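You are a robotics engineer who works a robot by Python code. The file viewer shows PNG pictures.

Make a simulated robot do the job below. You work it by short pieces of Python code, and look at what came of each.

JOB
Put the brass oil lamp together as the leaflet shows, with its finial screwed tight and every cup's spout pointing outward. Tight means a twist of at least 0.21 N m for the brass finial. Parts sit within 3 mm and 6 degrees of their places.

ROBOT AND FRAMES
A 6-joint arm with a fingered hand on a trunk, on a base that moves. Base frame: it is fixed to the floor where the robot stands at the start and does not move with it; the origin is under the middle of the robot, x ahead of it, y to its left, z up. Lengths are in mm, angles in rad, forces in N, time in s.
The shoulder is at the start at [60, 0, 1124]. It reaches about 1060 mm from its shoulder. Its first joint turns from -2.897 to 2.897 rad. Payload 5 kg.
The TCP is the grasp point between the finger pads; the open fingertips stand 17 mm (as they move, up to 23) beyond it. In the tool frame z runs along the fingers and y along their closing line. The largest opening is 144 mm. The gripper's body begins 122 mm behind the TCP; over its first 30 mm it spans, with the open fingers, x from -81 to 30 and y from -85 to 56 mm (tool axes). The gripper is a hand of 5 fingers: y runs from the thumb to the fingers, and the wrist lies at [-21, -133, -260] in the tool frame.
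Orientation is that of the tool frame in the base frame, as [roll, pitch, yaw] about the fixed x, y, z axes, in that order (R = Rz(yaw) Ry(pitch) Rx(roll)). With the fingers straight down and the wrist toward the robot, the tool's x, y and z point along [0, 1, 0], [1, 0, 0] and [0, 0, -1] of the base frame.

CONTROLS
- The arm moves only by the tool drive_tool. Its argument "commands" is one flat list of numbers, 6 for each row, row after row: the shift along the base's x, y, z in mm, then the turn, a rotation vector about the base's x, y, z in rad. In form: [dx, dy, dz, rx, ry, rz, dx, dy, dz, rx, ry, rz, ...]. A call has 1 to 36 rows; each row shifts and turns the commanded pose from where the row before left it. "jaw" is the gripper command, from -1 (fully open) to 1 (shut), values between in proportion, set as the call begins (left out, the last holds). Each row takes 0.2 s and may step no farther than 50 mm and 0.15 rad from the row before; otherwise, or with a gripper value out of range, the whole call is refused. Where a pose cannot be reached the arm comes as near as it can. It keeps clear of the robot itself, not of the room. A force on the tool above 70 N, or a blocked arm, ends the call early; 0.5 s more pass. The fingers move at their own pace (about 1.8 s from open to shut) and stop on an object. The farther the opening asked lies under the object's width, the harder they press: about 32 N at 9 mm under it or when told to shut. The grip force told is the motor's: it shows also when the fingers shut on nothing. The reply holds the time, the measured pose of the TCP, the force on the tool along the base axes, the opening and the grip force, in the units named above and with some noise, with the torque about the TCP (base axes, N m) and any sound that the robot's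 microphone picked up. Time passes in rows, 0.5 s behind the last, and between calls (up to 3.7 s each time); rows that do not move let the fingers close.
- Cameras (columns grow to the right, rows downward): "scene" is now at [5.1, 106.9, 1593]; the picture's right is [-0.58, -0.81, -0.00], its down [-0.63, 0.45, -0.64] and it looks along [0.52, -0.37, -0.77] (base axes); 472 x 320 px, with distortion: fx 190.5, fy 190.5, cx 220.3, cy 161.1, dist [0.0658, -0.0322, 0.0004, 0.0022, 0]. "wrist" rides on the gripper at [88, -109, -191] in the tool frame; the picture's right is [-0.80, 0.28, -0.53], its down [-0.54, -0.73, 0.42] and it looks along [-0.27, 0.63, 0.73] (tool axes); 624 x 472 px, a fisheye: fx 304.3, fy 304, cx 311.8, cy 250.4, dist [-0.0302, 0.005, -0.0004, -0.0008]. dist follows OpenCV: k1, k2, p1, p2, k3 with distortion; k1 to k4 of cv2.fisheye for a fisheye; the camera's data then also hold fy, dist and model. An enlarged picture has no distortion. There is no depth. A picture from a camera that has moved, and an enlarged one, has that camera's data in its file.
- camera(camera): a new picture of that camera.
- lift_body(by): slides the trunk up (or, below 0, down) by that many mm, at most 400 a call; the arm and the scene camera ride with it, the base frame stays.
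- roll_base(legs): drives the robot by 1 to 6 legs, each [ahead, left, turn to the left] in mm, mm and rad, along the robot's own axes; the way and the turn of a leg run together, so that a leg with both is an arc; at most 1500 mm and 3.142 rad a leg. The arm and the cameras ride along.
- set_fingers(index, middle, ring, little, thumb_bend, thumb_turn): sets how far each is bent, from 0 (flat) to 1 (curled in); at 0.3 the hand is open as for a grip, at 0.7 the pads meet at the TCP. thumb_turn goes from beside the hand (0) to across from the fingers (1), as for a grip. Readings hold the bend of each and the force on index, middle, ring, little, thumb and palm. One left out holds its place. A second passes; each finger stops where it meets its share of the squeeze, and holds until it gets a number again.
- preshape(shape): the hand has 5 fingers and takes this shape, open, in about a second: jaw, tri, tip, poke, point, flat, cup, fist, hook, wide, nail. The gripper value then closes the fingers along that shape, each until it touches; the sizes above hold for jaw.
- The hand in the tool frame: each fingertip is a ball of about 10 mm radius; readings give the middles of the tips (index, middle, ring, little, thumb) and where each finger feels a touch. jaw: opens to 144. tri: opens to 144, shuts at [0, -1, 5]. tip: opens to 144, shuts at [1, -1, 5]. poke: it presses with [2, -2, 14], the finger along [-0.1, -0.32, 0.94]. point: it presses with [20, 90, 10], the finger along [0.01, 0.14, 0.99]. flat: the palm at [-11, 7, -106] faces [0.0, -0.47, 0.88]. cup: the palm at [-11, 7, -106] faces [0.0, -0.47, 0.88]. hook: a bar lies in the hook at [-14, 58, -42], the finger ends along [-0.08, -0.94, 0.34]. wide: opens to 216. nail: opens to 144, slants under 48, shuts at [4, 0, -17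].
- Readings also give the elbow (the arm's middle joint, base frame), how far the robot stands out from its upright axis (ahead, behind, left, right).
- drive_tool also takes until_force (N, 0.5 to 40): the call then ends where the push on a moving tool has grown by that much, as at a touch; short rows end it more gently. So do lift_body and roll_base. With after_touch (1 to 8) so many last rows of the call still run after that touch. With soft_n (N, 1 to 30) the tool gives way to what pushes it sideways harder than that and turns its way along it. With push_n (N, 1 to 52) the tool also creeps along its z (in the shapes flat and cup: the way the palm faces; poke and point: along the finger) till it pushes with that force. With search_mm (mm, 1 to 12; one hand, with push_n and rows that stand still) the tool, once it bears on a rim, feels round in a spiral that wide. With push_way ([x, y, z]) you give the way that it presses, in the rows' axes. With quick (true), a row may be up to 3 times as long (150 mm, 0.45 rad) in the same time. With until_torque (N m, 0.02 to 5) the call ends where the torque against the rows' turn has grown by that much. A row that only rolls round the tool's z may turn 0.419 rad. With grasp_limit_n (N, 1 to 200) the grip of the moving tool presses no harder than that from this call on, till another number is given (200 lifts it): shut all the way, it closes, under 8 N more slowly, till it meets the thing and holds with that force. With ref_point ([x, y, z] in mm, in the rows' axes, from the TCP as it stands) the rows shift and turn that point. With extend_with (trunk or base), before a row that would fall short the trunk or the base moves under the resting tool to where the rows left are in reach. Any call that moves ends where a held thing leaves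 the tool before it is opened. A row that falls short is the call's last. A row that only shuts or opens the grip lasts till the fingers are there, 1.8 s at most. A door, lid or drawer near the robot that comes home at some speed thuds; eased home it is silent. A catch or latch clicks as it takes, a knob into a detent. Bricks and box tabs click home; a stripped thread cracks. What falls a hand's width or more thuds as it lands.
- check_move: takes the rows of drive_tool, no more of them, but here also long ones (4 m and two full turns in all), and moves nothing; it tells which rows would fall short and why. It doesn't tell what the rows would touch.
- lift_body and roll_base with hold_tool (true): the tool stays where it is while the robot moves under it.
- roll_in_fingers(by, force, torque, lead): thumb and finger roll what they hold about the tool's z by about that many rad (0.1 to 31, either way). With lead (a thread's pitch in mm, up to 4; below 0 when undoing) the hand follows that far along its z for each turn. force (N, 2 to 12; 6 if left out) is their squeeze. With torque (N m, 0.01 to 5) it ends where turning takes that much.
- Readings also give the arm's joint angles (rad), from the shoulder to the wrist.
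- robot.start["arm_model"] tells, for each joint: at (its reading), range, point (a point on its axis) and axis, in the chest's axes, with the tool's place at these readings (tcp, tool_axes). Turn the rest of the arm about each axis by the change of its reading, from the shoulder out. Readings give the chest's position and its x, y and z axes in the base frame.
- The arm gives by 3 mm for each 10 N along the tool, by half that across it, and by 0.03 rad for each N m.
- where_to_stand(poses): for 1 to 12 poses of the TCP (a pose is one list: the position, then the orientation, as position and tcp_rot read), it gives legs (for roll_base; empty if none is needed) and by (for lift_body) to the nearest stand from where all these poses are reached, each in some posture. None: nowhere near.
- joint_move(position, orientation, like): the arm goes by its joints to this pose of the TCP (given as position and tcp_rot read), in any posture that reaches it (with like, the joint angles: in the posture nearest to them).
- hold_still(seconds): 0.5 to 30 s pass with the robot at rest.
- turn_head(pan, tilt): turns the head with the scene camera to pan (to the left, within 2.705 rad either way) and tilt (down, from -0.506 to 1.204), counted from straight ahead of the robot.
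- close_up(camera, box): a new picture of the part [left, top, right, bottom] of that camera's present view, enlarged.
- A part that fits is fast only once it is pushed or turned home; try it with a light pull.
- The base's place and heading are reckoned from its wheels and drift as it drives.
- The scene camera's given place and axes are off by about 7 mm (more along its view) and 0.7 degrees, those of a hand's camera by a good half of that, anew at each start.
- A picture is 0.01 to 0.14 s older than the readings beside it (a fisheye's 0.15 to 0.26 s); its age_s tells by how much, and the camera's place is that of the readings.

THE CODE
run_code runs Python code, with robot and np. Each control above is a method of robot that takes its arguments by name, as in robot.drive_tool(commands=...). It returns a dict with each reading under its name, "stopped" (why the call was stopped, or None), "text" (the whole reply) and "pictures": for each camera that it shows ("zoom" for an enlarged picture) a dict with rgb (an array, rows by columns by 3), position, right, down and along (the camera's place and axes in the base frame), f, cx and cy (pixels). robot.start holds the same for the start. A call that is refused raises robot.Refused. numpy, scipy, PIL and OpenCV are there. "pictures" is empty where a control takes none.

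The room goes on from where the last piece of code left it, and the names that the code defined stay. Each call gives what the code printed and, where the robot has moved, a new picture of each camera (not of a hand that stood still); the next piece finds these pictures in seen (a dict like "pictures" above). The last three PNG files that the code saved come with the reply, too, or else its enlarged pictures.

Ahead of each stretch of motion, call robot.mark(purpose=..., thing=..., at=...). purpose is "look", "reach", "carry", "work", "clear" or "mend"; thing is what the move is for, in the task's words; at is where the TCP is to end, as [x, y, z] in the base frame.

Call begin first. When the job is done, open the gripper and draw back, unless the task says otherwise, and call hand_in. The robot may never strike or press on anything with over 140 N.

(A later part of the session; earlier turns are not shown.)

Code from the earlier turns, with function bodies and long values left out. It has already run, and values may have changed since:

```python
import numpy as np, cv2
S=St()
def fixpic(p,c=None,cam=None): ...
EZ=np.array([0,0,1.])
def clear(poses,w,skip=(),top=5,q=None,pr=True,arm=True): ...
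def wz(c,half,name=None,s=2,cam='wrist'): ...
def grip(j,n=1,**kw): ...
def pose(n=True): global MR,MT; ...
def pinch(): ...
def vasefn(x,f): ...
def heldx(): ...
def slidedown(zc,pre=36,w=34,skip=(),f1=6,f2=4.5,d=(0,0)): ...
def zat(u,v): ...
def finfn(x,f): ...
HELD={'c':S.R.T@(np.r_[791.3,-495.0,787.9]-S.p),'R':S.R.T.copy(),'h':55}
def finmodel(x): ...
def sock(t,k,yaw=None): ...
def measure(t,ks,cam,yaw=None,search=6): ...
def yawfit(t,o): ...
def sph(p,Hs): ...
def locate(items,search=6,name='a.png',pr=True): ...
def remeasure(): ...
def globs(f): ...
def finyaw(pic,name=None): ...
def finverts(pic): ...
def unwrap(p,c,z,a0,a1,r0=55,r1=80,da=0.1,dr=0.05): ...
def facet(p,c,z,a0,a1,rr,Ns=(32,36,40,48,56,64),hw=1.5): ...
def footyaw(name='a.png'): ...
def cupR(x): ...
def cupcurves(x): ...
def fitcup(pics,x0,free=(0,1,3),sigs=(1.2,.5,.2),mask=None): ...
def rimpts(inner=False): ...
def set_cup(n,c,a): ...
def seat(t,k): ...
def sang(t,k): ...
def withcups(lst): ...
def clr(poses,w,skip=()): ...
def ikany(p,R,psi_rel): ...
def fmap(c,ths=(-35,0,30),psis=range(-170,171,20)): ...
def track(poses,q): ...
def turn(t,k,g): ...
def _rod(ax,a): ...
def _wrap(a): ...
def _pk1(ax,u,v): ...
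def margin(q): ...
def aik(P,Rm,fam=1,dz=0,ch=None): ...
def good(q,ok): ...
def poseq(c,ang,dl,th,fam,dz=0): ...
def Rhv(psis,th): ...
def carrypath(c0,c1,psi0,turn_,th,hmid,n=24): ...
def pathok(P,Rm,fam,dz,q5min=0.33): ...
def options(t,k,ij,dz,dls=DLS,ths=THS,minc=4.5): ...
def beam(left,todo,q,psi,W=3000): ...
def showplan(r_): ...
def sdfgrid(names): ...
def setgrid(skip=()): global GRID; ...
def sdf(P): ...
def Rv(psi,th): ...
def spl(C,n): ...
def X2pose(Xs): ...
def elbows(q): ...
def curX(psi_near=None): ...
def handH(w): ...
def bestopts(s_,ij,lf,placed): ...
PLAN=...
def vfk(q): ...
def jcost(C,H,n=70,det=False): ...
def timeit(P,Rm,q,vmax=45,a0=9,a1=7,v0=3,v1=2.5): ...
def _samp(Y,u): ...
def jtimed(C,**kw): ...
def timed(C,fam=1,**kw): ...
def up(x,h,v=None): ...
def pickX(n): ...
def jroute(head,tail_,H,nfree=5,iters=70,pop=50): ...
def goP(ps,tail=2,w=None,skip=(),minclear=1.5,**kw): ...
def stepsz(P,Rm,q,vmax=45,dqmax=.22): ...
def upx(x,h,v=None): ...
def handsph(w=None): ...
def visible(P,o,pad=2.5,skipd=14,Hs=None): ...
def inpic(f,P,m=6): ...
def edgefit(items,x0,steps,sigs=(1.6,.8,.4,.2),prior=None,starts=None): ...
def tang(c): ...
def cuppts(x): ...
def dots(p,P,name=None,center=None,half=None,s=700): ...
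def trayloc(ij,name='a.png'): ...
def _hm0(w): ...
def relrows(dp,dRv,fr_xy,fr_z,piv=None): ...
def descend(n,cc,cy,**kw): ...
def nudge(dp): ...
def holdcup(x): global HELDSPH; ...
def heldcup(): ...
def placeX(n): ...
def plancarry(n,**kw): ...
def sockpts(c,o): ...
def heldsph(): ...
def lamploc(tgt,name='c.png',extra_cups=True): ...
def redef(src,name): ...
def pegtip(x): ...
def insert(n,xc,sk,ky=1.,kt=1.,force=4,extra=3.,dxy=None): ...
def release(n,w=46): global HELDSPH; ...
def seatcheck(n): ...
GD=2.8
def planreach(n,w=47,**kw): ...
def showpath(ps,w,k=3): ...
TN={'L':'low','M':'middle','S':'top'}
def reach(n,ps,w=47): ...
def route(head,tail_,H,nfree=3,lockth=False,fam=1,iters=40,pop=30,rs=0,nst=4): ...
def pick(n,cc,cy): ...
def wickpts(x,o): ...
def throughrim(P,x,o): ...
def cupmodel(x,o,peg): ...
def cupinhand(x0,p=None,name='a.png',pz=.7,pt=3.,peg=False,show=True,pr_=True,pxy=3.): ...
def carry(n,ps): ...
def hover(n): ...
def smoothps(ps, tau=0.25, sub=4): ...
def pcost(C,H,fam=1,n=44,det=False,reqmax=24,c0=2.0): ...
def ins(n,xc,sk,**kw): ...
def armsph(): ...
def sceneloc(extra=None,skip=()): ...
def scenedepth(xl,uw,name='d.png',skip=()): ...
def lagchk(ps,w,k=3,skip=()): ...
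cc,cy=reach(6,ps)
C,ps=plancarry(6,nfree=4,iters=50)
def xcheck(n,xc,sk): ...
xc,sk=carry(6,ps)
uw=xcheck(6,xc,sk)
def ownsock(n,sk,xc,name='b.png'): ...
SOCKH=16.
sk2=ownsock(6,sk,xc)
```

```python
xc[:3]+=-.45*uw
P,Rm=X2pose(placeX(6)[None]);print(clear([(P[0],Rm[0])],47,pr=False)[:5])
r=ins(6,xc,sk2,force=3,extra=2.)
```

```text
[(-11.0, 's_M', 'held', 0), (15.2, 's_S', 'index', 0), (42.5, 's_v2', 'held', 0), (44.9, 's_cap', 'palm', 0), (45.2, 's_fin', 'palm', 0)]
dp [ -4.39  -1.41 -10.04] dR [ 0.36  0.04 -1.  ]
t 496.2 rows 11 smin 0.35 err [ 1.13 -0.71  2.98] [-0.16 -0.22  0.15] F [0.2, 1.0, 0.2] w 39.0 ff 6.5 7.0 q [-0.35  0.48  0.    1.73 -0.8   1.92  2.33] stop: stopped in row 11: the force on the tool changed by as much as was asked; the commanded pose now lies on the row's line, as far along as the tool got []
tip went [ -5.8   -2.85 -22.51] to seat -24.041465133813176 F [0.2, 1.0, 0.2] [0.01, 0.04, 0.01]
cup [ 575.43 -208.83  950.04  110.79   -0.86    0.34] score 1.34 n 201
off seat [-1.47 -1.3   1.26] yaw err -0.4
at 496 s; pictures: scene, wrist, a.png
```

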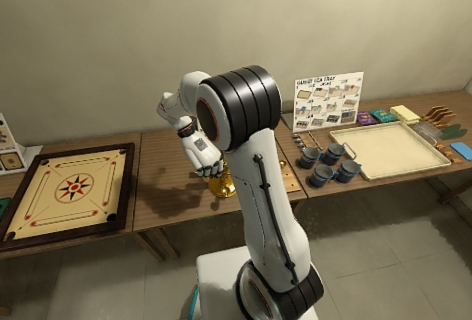

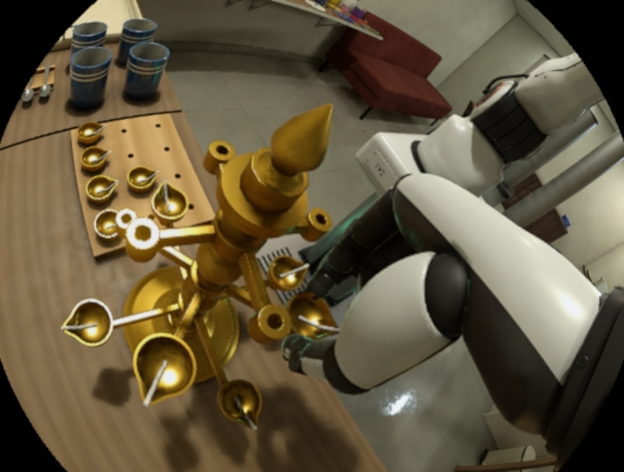

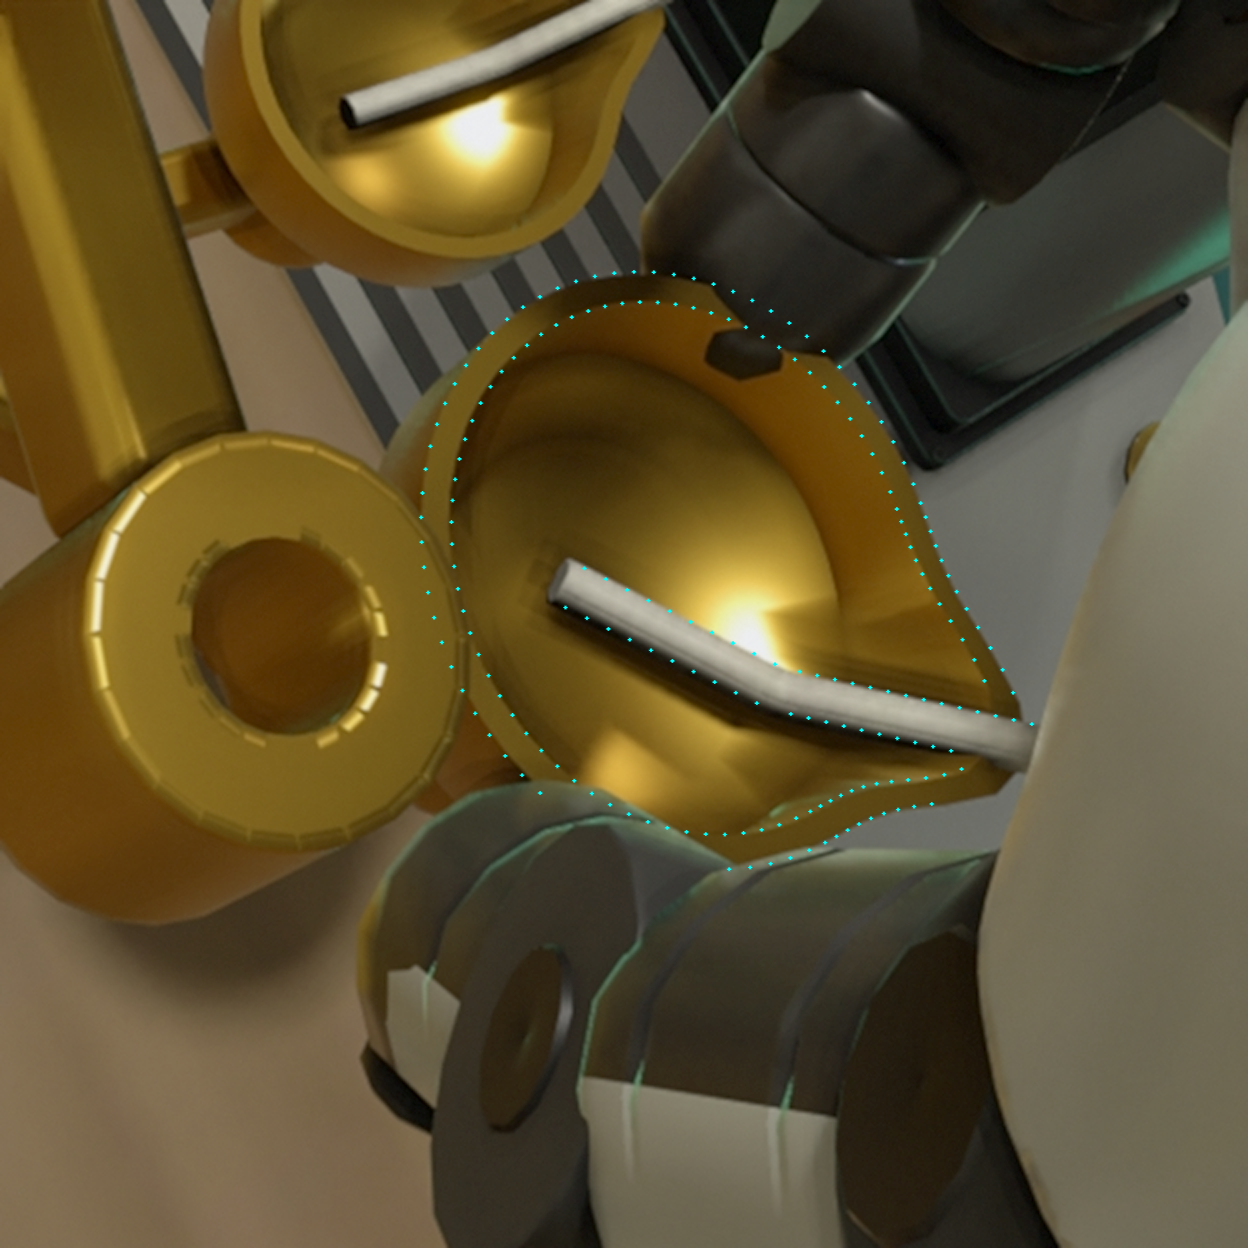

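```python
e,_=lamploc(None);x=cupinhand(heldcup(),pz=1.5,pt=1.5,show=False);d=x[:3]-e-seat('M',1);print('off seat',d)
assert d[2]<3
release(6); x=seatcheck(6)
C,ps=planreach(7,nfree=4,iters=50); showpath(ps,45,1);lagchk(ps,45)
```

```text
lamp offset [-2.46 -1.56  1.65] M3(-0.2,0.5|1.79) S0(0.3,0.0|1.84) S1(0.0,-0.4|1.46) S2(-0.2,-0.1|1.68) S3(0.1,-0.0|1.67)
cup [ 575.68 -208.92  950.43  110.81   -0.9     0.1 ] score 1.35 n 201
off seat [-1.47 -1.24 -0.22]
w 43.9 [0.1, 0.0, 0.0, 0.0, 0.1, 0.0] [-0.4, -0.2, 0.1] []
lamp offset [-2.36 -1.51  1.94] M3(-0.3,0.6|1.81) S0(0.3,-0.1|1.82) S1(0.0,-0.4|1.43) S2(-0.2,-0.1|1.69) S3(0.1,-0.0|1.67)
cup [ 575.5  -208.6   950.    110.73   -1.05    0.61] score 1.38 n 194
off seat [-1.75 -0.96 -0.94] yaw err -0.4
[np.float64(21.4), np.float64(21.7), np.float64(21.8), np.float64(22.0)] 20.9 {'L': 19.6, 'pen': 0.0, 'sm': 1.3, 'viol': 0.0, 'marg': 0.24, 'q5': (1.43, 2.22), 'zmax': 1044, 'arm': 23}
20
clear [(11.0, 'p_M1', 'ttip', 0), (15.0, 'cup11', 'ttip', 17), (17.3, 's_S', 'thumb', 0), (25.1, 's_fin', 'thumb', 4)]
[ 577. -209.  947.] -160 (-1.7, 'p_M1', 'ttip', 0)
[ 577. -209.  954.] -160 (-0.3, 'p_M1', 'ttip', 0)
[ 573. -210.  969.] -162 (10.4, 'p_M1', 'ttip', 0)
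[ 563. -213.  989.] -166 (19.0, 's_S', 'thumb', 0)
[ 550. -219. 1012.] -172 (29.9, 's_S', 'ttip', 0)
[ 533. -229. 1033.] -179 (24.9, 's_S', 'ttip', 0)
[ 519. -243. 1044.] 174 (25.5, 's_S', 'ttip', 0)
[ 510. -263. 1042.] 167 (25.2, 's_S', 'ttip', 0)
[ 505. -290. 1031.] 159 (34.3, 's_cap', 'thumb', 0)
[ 505. -316. 1015.] 151 (30.6, 's_S', 'ttip', 0)
[ 506. -343.  996.] 144 (37.7, 's_S', 'ttip', 0)
[ 508. -368.  975.] 136 (26.8, 'p_M2', 'itip', 0)
[ 512. -391.  951.] 128 (31.9, 'p_M2', 'itip', 0)
[ 518. -412.  926.] 120 (33.5, 's_S', 'curled', 0)
[ 524. -433.  900.] 112 (37.8, 'p_L3', 'itip', 0)
[ 531. -451.  876.] 105 (25.3, 'p_L3', 'itip', 0)
[ 536. -466.  855.] 99 (28.6, 'p_L3', 'itip', 0)
[ 540. -476.  836.] 94 (31.8, 'p_L3', 'curled', 0)
[ 541. -481.  822.] 93 (20.5, 'cup11', 'ttip', 0)
[ 541. -481.  815.] 93 (14.5, 'cup11', 'ttip', 0)
lag [(15.3, 'cup11', 'ttip', 18), (17.4, 's_S', 'ttip', 3), (19.7, 's_fin', 'thumb', 3), (22.9, 's_cap', 'thumb', 4)]
at 498 s; pictures: scene, wrist, c.png, a.png
```

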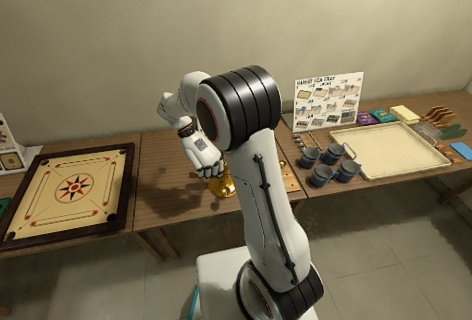

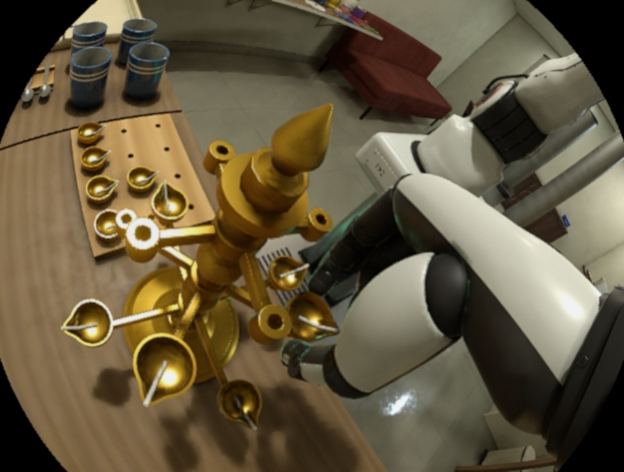

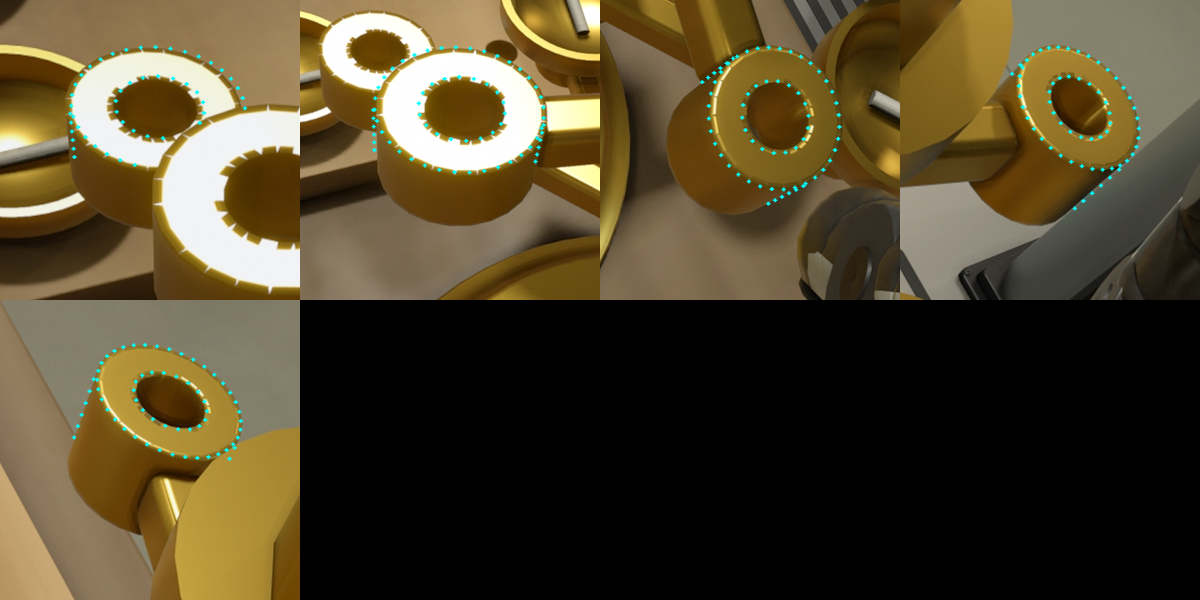

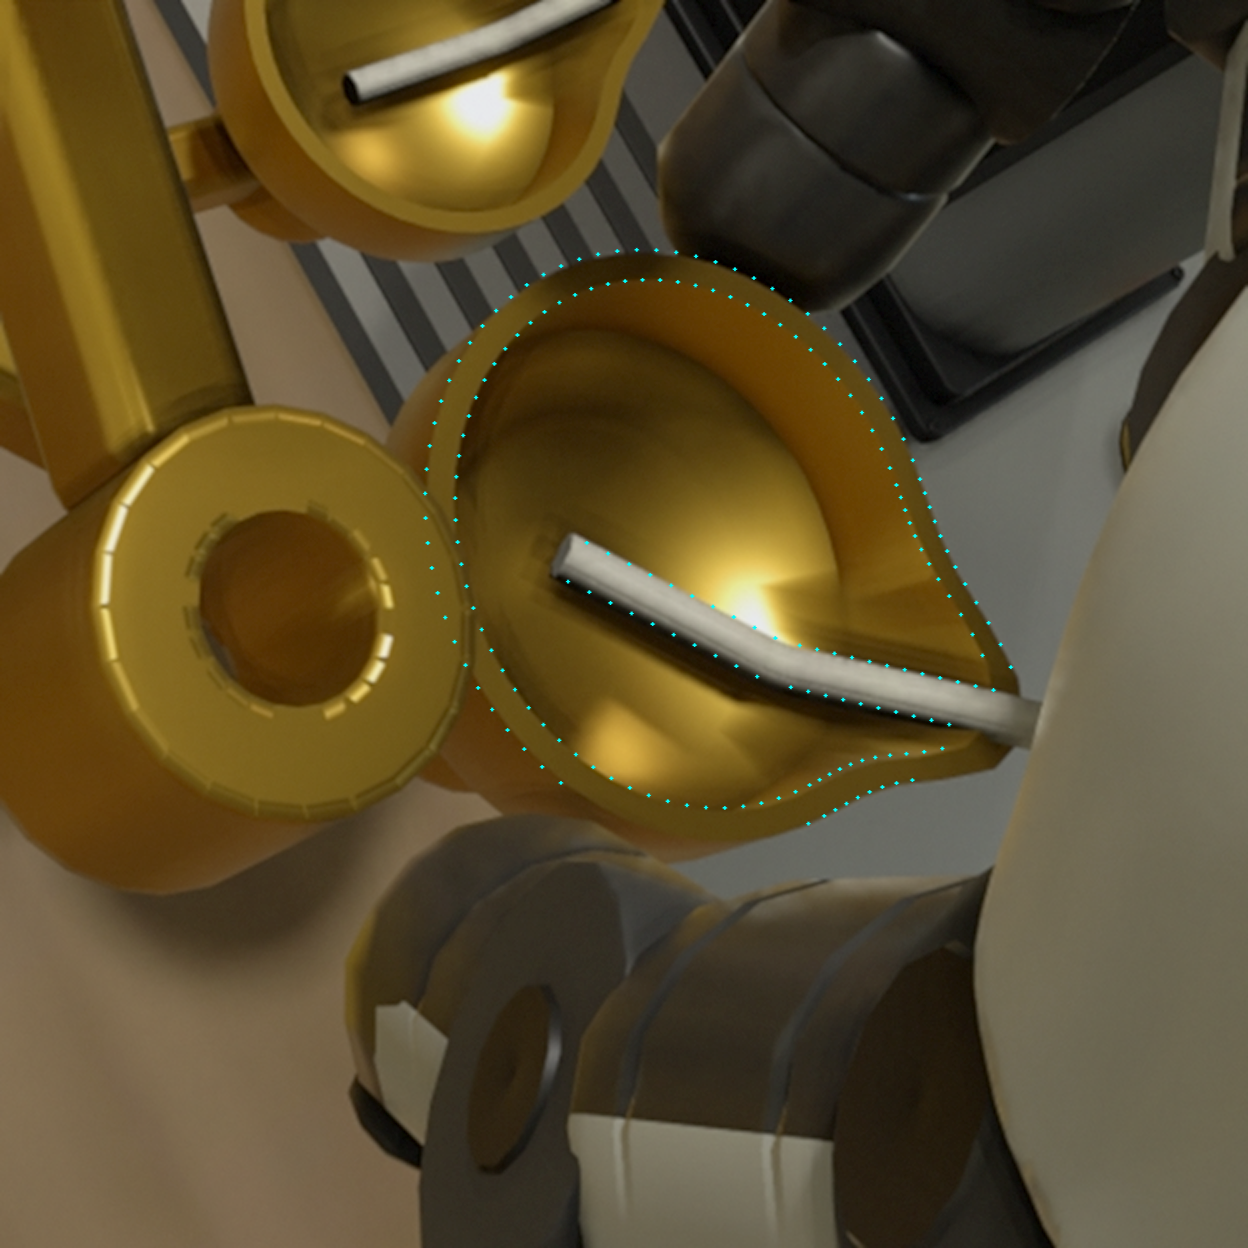

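```python
def exitchk(n,x,ps,w=None):
    (t,k)=PLAN[n][0];w=S.last['width'] if w is None else w;nm='p_%s%d'%(t,k);set_cup(nm,x[:3],x[3])
    for lab,pp in (('cmd',ps),('lag',smoothps(ps))):
        print(lab,[[c[0] for c in clear([q],w,pr=False) if c[1]==nm][0] for q in pp[:7]])
    set_cup(nm,seat(t,k),sang(t,k))
exitchk(6,x,ps)
```

```text
cmd [0.9, 2.1, 11.1, 26.1, 48.2, 70.2, 83.1]
lag [1.0, 3.5, 12.3, 26.5, 46.8, 63.6, 75.3]
at 498 s; pictures: none, as the robot has not moved
```

```python
cc,cy=reach(7,ps);print(cc,cy)
```

```text
t 502.9 rows 22 smin 0.34 err [-0.65  0.11  0.01] [-0.11 -0.09 -0.22] F [-0.03, -0.33, -0.16] w 46.5 ff 0.0 0.0 q [0.68 0.71 0.   1.77 0.28 1.42 2.76] stop: None []
offset [-1.99  2.35  0.67] n 228 score 1.25 own [  0.     0.   165.09]
[ 539.32 -478.45  794.67] 165.090336310105
at 503 s; pictures: scene, wrist, a.png
```

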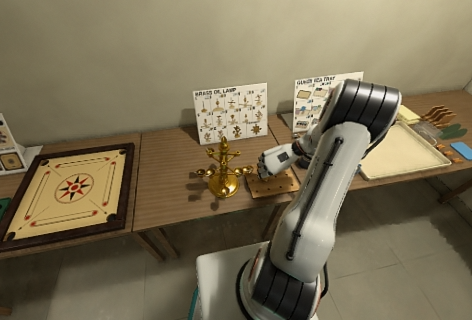

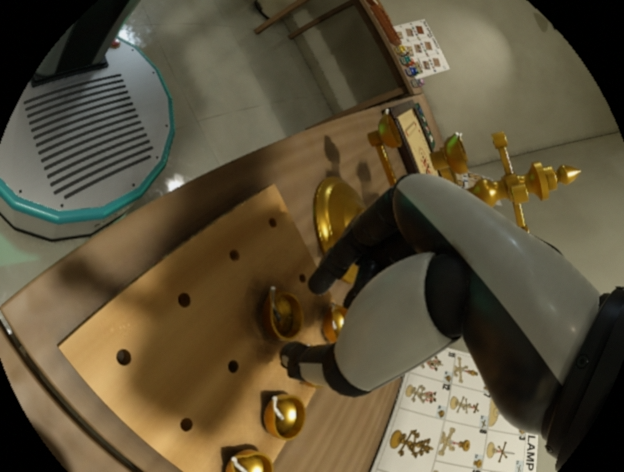

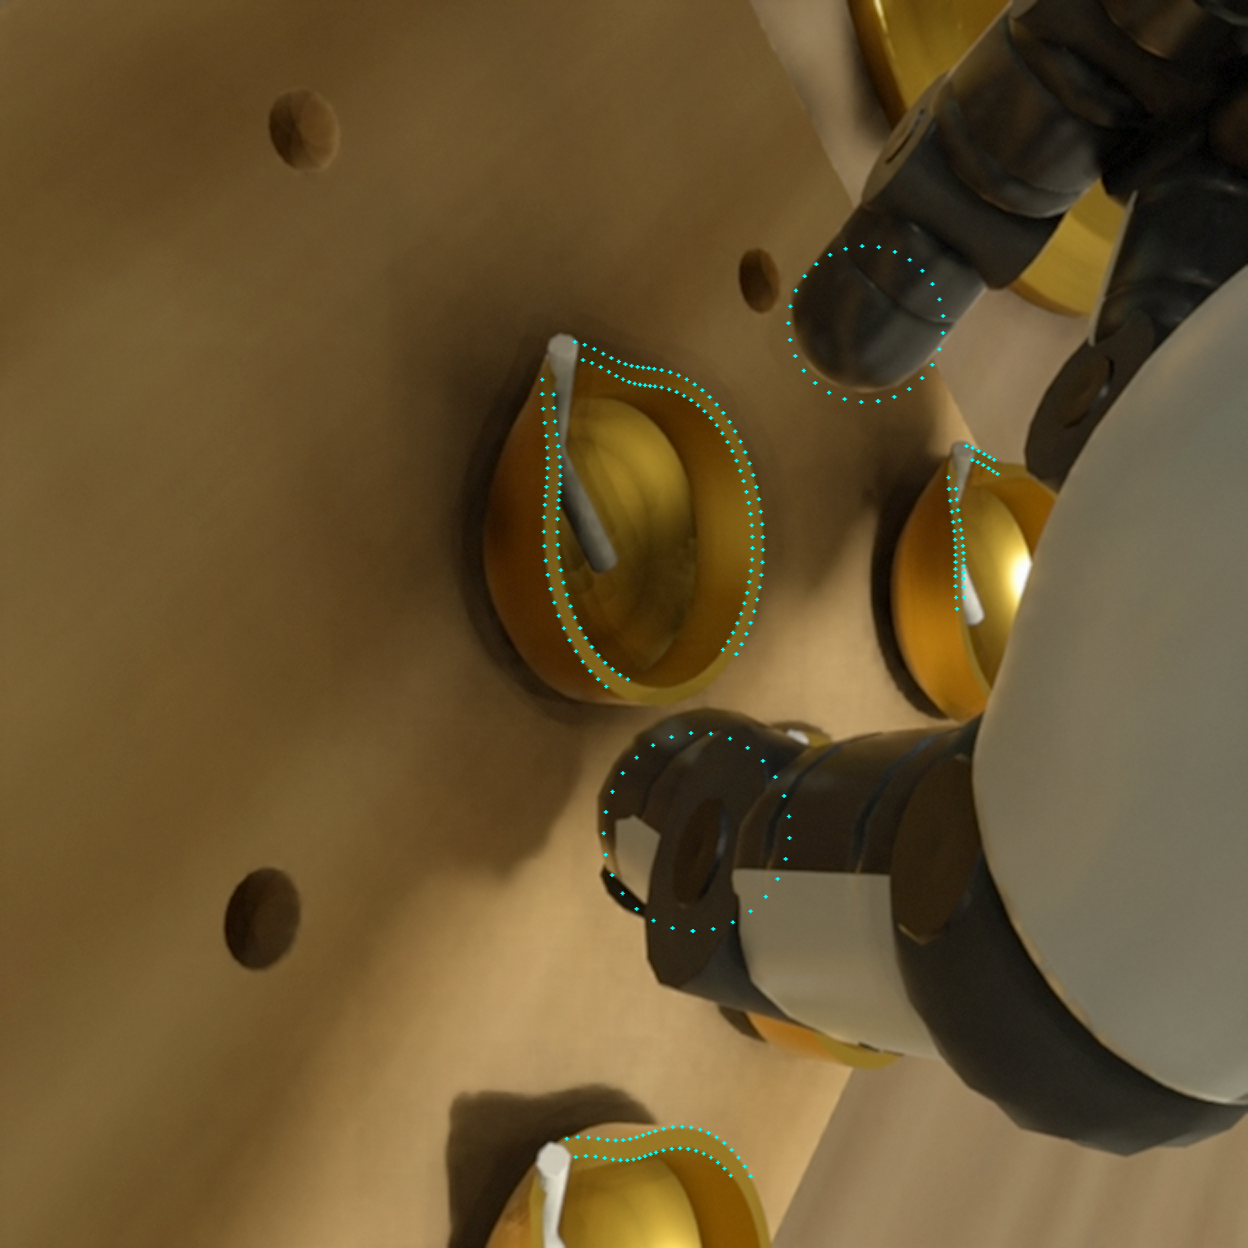

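```python
P,Rm=X2pose(pickX(7)[None]);cl=clear([(P[0],Rm[0])],47,pr=False);print(cl[:6]);assert all(c[0]>6 for c in cl if c[1] not in('cup11','tray'))
xc=pick(7,cc,cy)
C,ps=plancarry(7,nfree=4,iters=50); showpath(ps,38,1);lagchk(ps,38,skip=('tray',))
```

```text
[(2.2, 'tray', 'ttip', 0), (2.8, 'cup11', 'ttip', 0), (18.3, 'table', 'ttip', 0), (22.7, 'cup22', 'ttip', 0), (26.5, 'p_L3', 'curled', 0), (28.1, 'cup21', 'ttip', 0)]
dp [ -1.34   2.26 -23.34] dR [0.11 0.09 0.01]
t 504.6 rows 8 smin 0.38 err [-0.04 -0.72 -0.82] [ 0.05 -0.27 -0.03] F [0.5, -0.18, -0.16] w 46.5 ff 0.0 0.0 q [0.68 0.75 0.   1.77 0.31 1.38 2.75] stop: None []
offset [-1.56  1.5  -0.07] n 175 score 1.35 own [ -0.02   0.02 165.45]
left over [ 0.01 -0.02  0.08] [0.0, 0.0, 0.0, 0.0, 0.0, 0.0]
{'position': [537.2, -481.4, 795.2], 'tcp_rot': [3.126, 0.386, -3.104], 'wrist_force': [0.6, -0.8, -0.4], 'ft_torque': [0.01, 0.0, 0.02], 'width': 39.3, 'grip_force': 7.8, 'stopped': None}
  tips [0.6, 28.3, 5.1] [0.2, -28.1, 4.6] ff [5.9, 0.1, 0.0, 0.0, 7.3, 0.0]
[[1.2, 20.7, 4.6], None, None, None, [0.2, -19.9, 4.0]] [0.2, -0.69, -0.1]
Traceback (most recent call last):
  File "code219", line 2, in <module>
    xc=pick(7,cc,cy)
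  File "code168", line 8, in pick
    assert 32<r['width']<39 and min(r['finger forces'][0],r['finger forces'][4])>4,'grip'
           ^^^^^^^^^^^^^^^^^^^^^^^^^^^^^^^^^^^^^^^^^^^^^^^^^^^^^^^^^^^^^^^^^^^^^^^
AssertionError: grip
at 506 s; pictures: scene, wrist, 1351_zoom.png
```

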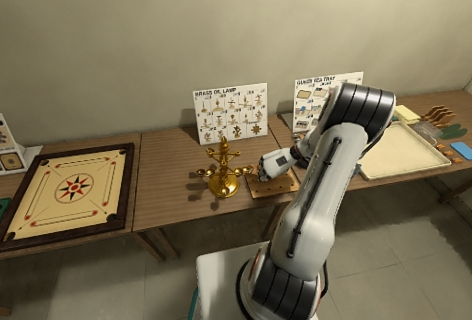

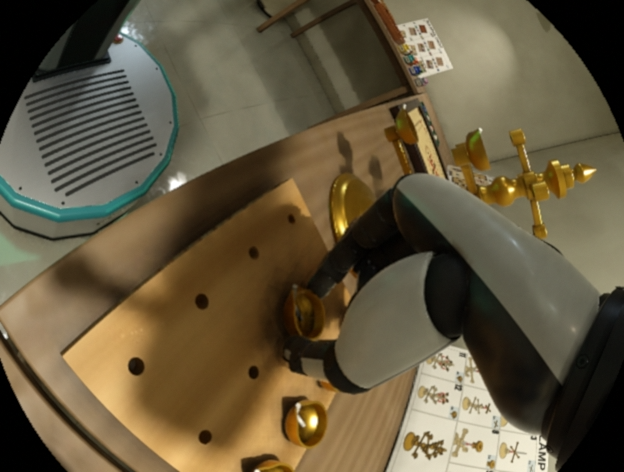

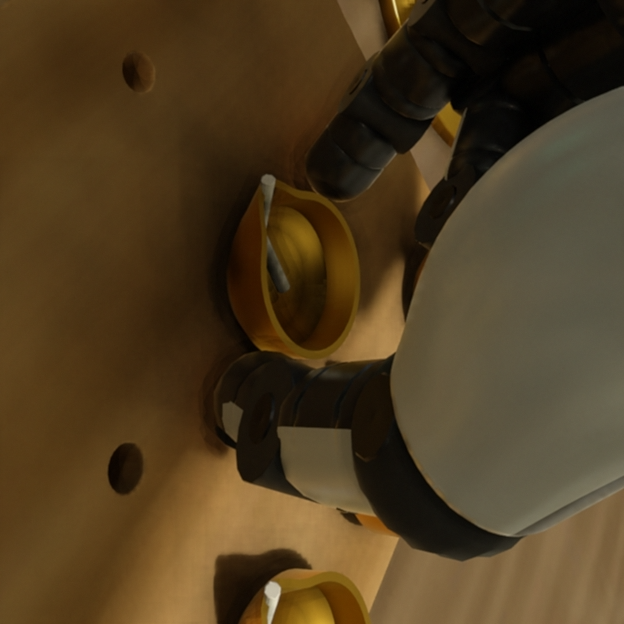

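```python
def afterpick(n):
    ij=PLAN[n][1];cc,cy=trayloc(ij,name=None);x=cupinhand(np.r_[cc,cy,0,0],pt=1.5,pz=.5);holdcup(x);ft=np.array(S.last['fingertips'])
    print('in hand',HELD['c'],'y diff %.2f'%(HELD['c'][1]-(ft[0,1]+ft[4,1])/2),'cup-pinch',x[:3]-[0,0,GD]-pinch());return x
def pick(n,cc,cy):
    ij=PLAN[n][1];r=descend(n,cc,cy)
    cc,cy=trayloc(ij,name=None);d=cc-[0,0,GD]-pinch();print('left over',d,r['finger forces'])
    assert not r['stopped'],'touch'
    if abs(d[2])>1.6 or np.linalg.norm(d[:2])>2.2: nudge(d*.8)
    r=grip(1,3,grasp_limit_n=8);print(r.get('touch'),r.get('mean force'));pose();S.offs.append(S.p-S.sum)
    assert 31<r['width']<42 and min(r['finger forces'][0],r['finger forces'][4])>4,'grip'
    return afterpick(n)
def carry(n,ps,**kw):
    (t,k),ij,dl,th,tn=PLAN[n];robot.mark(purpose='carry',thing='cup for the %s tier'%TN[t],at=list(X2pose(placeX(n)[None])[0][0]))
    r=goP(ps,tail=3,**kw);assert not r['stopped'] and 30<r['width']<42 and r['finger forces'][0]>4
    return hover(n)
xc=afterpick(7)
C,ps=plancarry(7,nfree=4,iters=50); showpath(ps,38,1);lagchk(ps,38,skip=('tray',))
```

```text
offset [-4.3   0.55  2.13] n 165 score 1.06 own [ -0.23   0.97 163.75]
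cup [ 538.99 -478.07  794.13  166.92   -0.5     0.13] score 1.29 n 174
in hand [0.09 2.29 1.82] y diff 2.19 cup-pinch [-0.85  1.51  0.23]
[np.float64(20.2), np.float64(20.3), np.float64(20.3), np.float64(20.3)] 20.0 {'L': 18.4, 'pen': 0.0, 'sm': 1.7, 'viol': 0.0, 'marg': 0.25, 'q5': (1.38, 2.54), 'zmax': 988, 'arm': 23}
23
clear [(9.9, 's_M', 'held', 19), (12.9, 's_S', 'ttip', 18), (23.0, 'p_L3', 'itip', 4), (23.3, 's_cap', 'curled', 19)]
[ 540. -479.  792.] 93 (-10.7, 'tray', 'held', 0)
[ 540. -479.  797.] 93 (-7.9, 'tray', 'held', 0)
[ 540. -479.  811.] 93 (5.5, 'tray', 'held', 0)
[ 542. -477.  828.] 96 (22.3, 'tray', 'held', 0)
[ 545. -475.  842.] 101 (32.2, 'p_L3', 'index', 0)
[ 549. -471.  857.] 107 (29.6, 'p_L3', 'index', 0)
[ 553. -467.  872.] 115 (25.6, 'p_L3', 'itip', 0)
[ 559. -462.  886.] 123 (23.0, 'p_L3', 'itip', 0)
[ 565. -456.  900.] 131 (24.9, 'p_L3', 'itip', 0)
[ 571. -449.  913.] 139 (30.4, 'p_L3', 'itip', 0)
[ 579. -441.  926.] 148 (38.9, 'p_L3', 'itip', 0)
[ 587. -432.  938.] 156 (39.6, 's_S', 'curled', 0)
[ 595. -421.  949.] 164 (38.1, 's_S', 'curled', 0)
[ 602. -411.  960.] 172 (40.7, 's_S', 'curled', 0)
[ 610. -401.  971.] -180 (38.6, 's_M', 'ttip', 0)
[ 617. -391.  981.] -172 (35.7, 's_M', 'held', 0)
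[ 623. -383.  985.] -164 (31.6, 's_M', 'held', 0)
[ 628. -375.  987.] -157 (29.3, 's_M', 'held', 0)
[ 632. -369.  988.] -151 (26.1, 's_S', 'ttip', 0)
[ 635. -364.  987.] -146 (19.3, 's_S', 'ttip', 0)
[ 638. -361.  984.] -143 (14.4, 's_S', 'ttip', 0)
[ 639. -359.  976.] -142 (12.9, 's_S', 'ttip', 0)
[ 639. -359.  970.] -141 (9.9, 's_M', 'held', 0)
lag [(10.5, 's_M', 'held', 21), (13.9, 's_S', 'ttip', 21), (22.4, 'p_L3', 'itip', 4), (23.6, 's_cap', 'curled', 21)]
at 506 s; pictures: a.png
```

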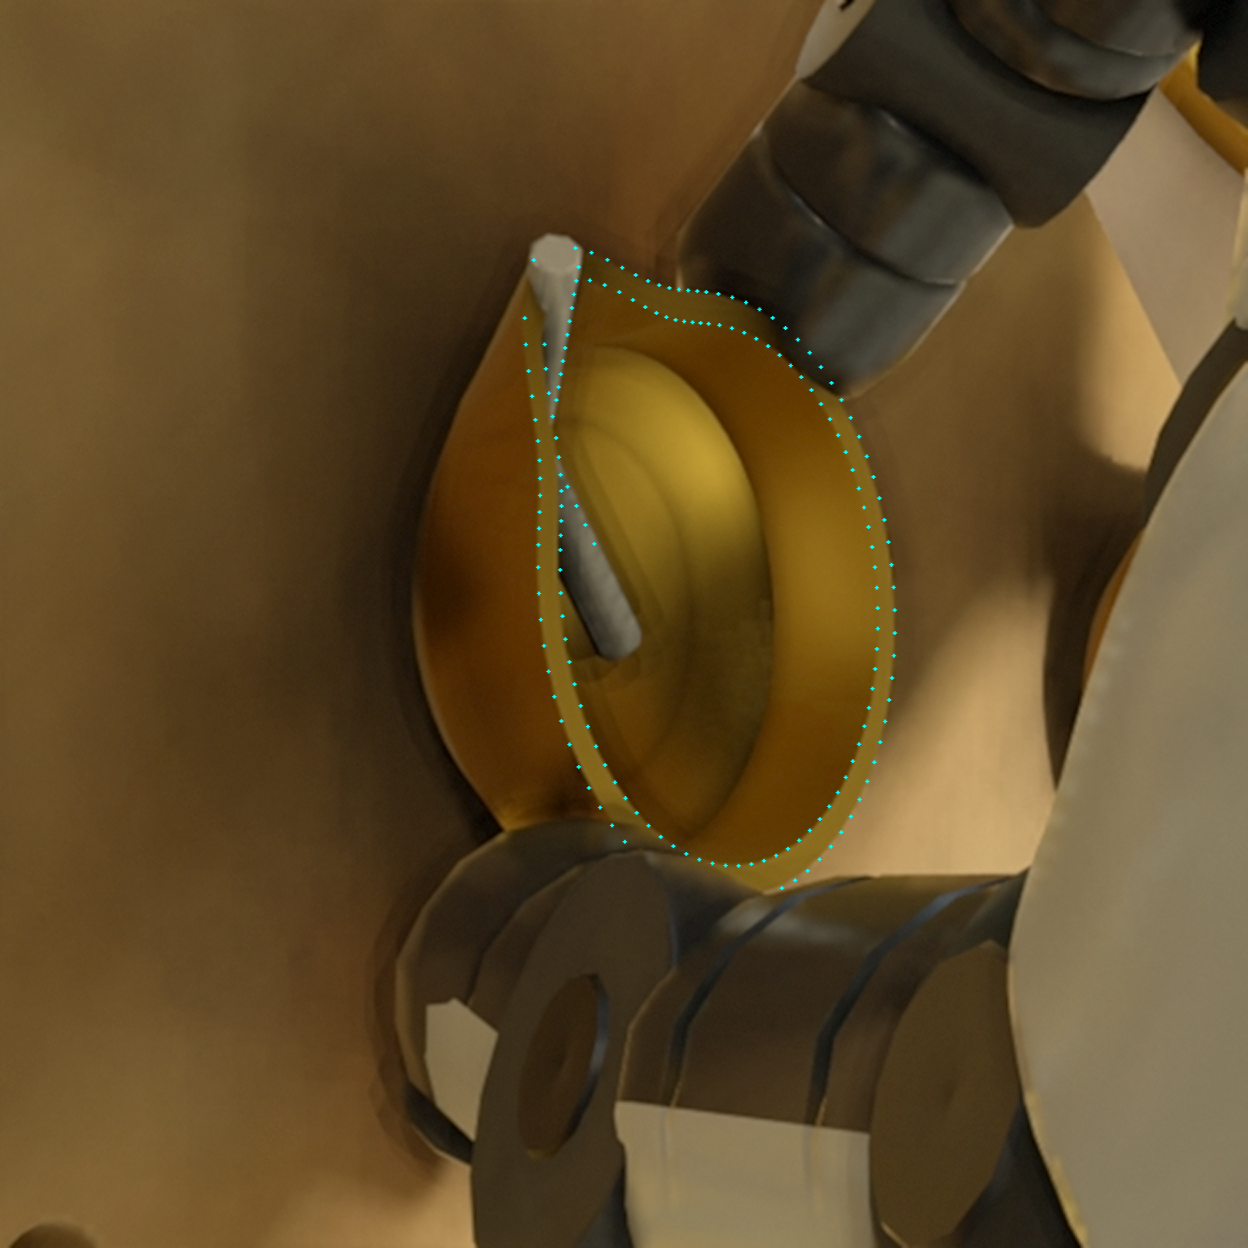

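```python
xc,sk=carry(7,ps);uw=xcheck(7,xc,sk)
```

```text
t 512.3 rows 25 smin 0.18 err [ 0.2   0.14 -1.14] [ 0.23 -0.07 -0.17] F [0.38, -0.08, -0.66] w 39.1 ff 3.2 3.5 q [-0.03  0.78  0.    1.2  -1.18  2.35  1.26] stop: None []
Traceback (most recent call last):
  File "code221", line 1, in <module>
    xc,sk=carry(7,ps);uw=xcheck(7,xc,sk)
          ~~~~~^^^^^^
  File "code220", line 14, in carry
    r=goP(ps,tail=3,**kw);assert not r['stopped'] and 30<r['width']<42 and r['finger forces'][0]>4
                                 ^^^^^^^^^^^^^^^^^^^^^^^^^^^^^^^^^^^^^^^^^^^^^^^^^^^^^^^^^^^^^^^^^
AssertionError
at 512 s; pictures: scene, wrist
```

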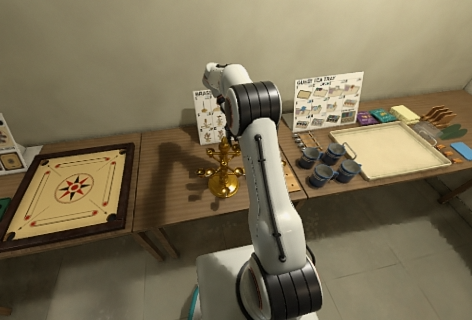

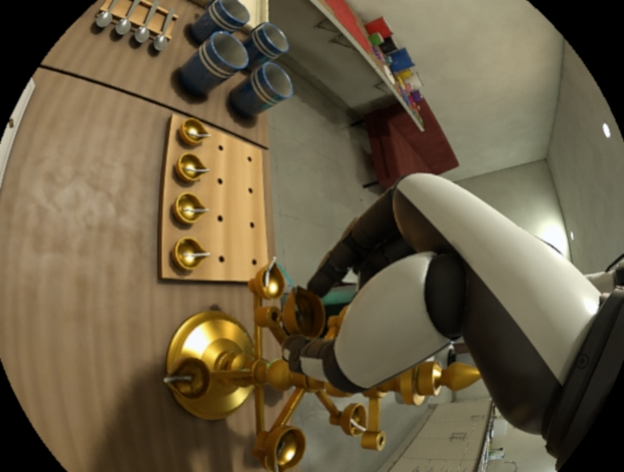

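```python
print(S.last['fingertips'],S.last['touch'],S.last['grip_force'])
xc,sk=hover(7);uw=xcheck(7,xc,sk)
```

```text
[[0.6, 29.8, 4.9], [-11.7, -4.0, -80.0], [-37.2, -8.5, -89.8], [-52.1, -8.0, -96.6], [0.5, -29.0, 4.0]] [[1.6, 21.9, 4.5], None, None, None, [0.2, -20.3, 3.0]] 4.5
lamp offset [-3.28 -2.04  1.26] M3(0.0,1.0|1.27) S1(-0.1,0.4|1.33)
cup [ 637.5  -360.76  971.33  -67.65   -0.13    0.12] score 1.31 n 189
moved in hand [-0.76 -0.27 -0.76 -0.48 -0.27  0.63] socket - peg [-1.24 -0.48 -7.82]
uw [-0.77  0.22 -0.6 ] finger lambda -0.9
scene offset [-0.33 -0.61 -0.02] L1(-0.2,0.3|2.12) L2(-0.1,-0.3|1.20) M0(-1.3,-0.7|1.52) M1(0.4,-0.3|1.92) S1(-0.6,-0.3|1.79)
cup hidden 0
at 512 s; pictures: c.png, a.png, d.png
```

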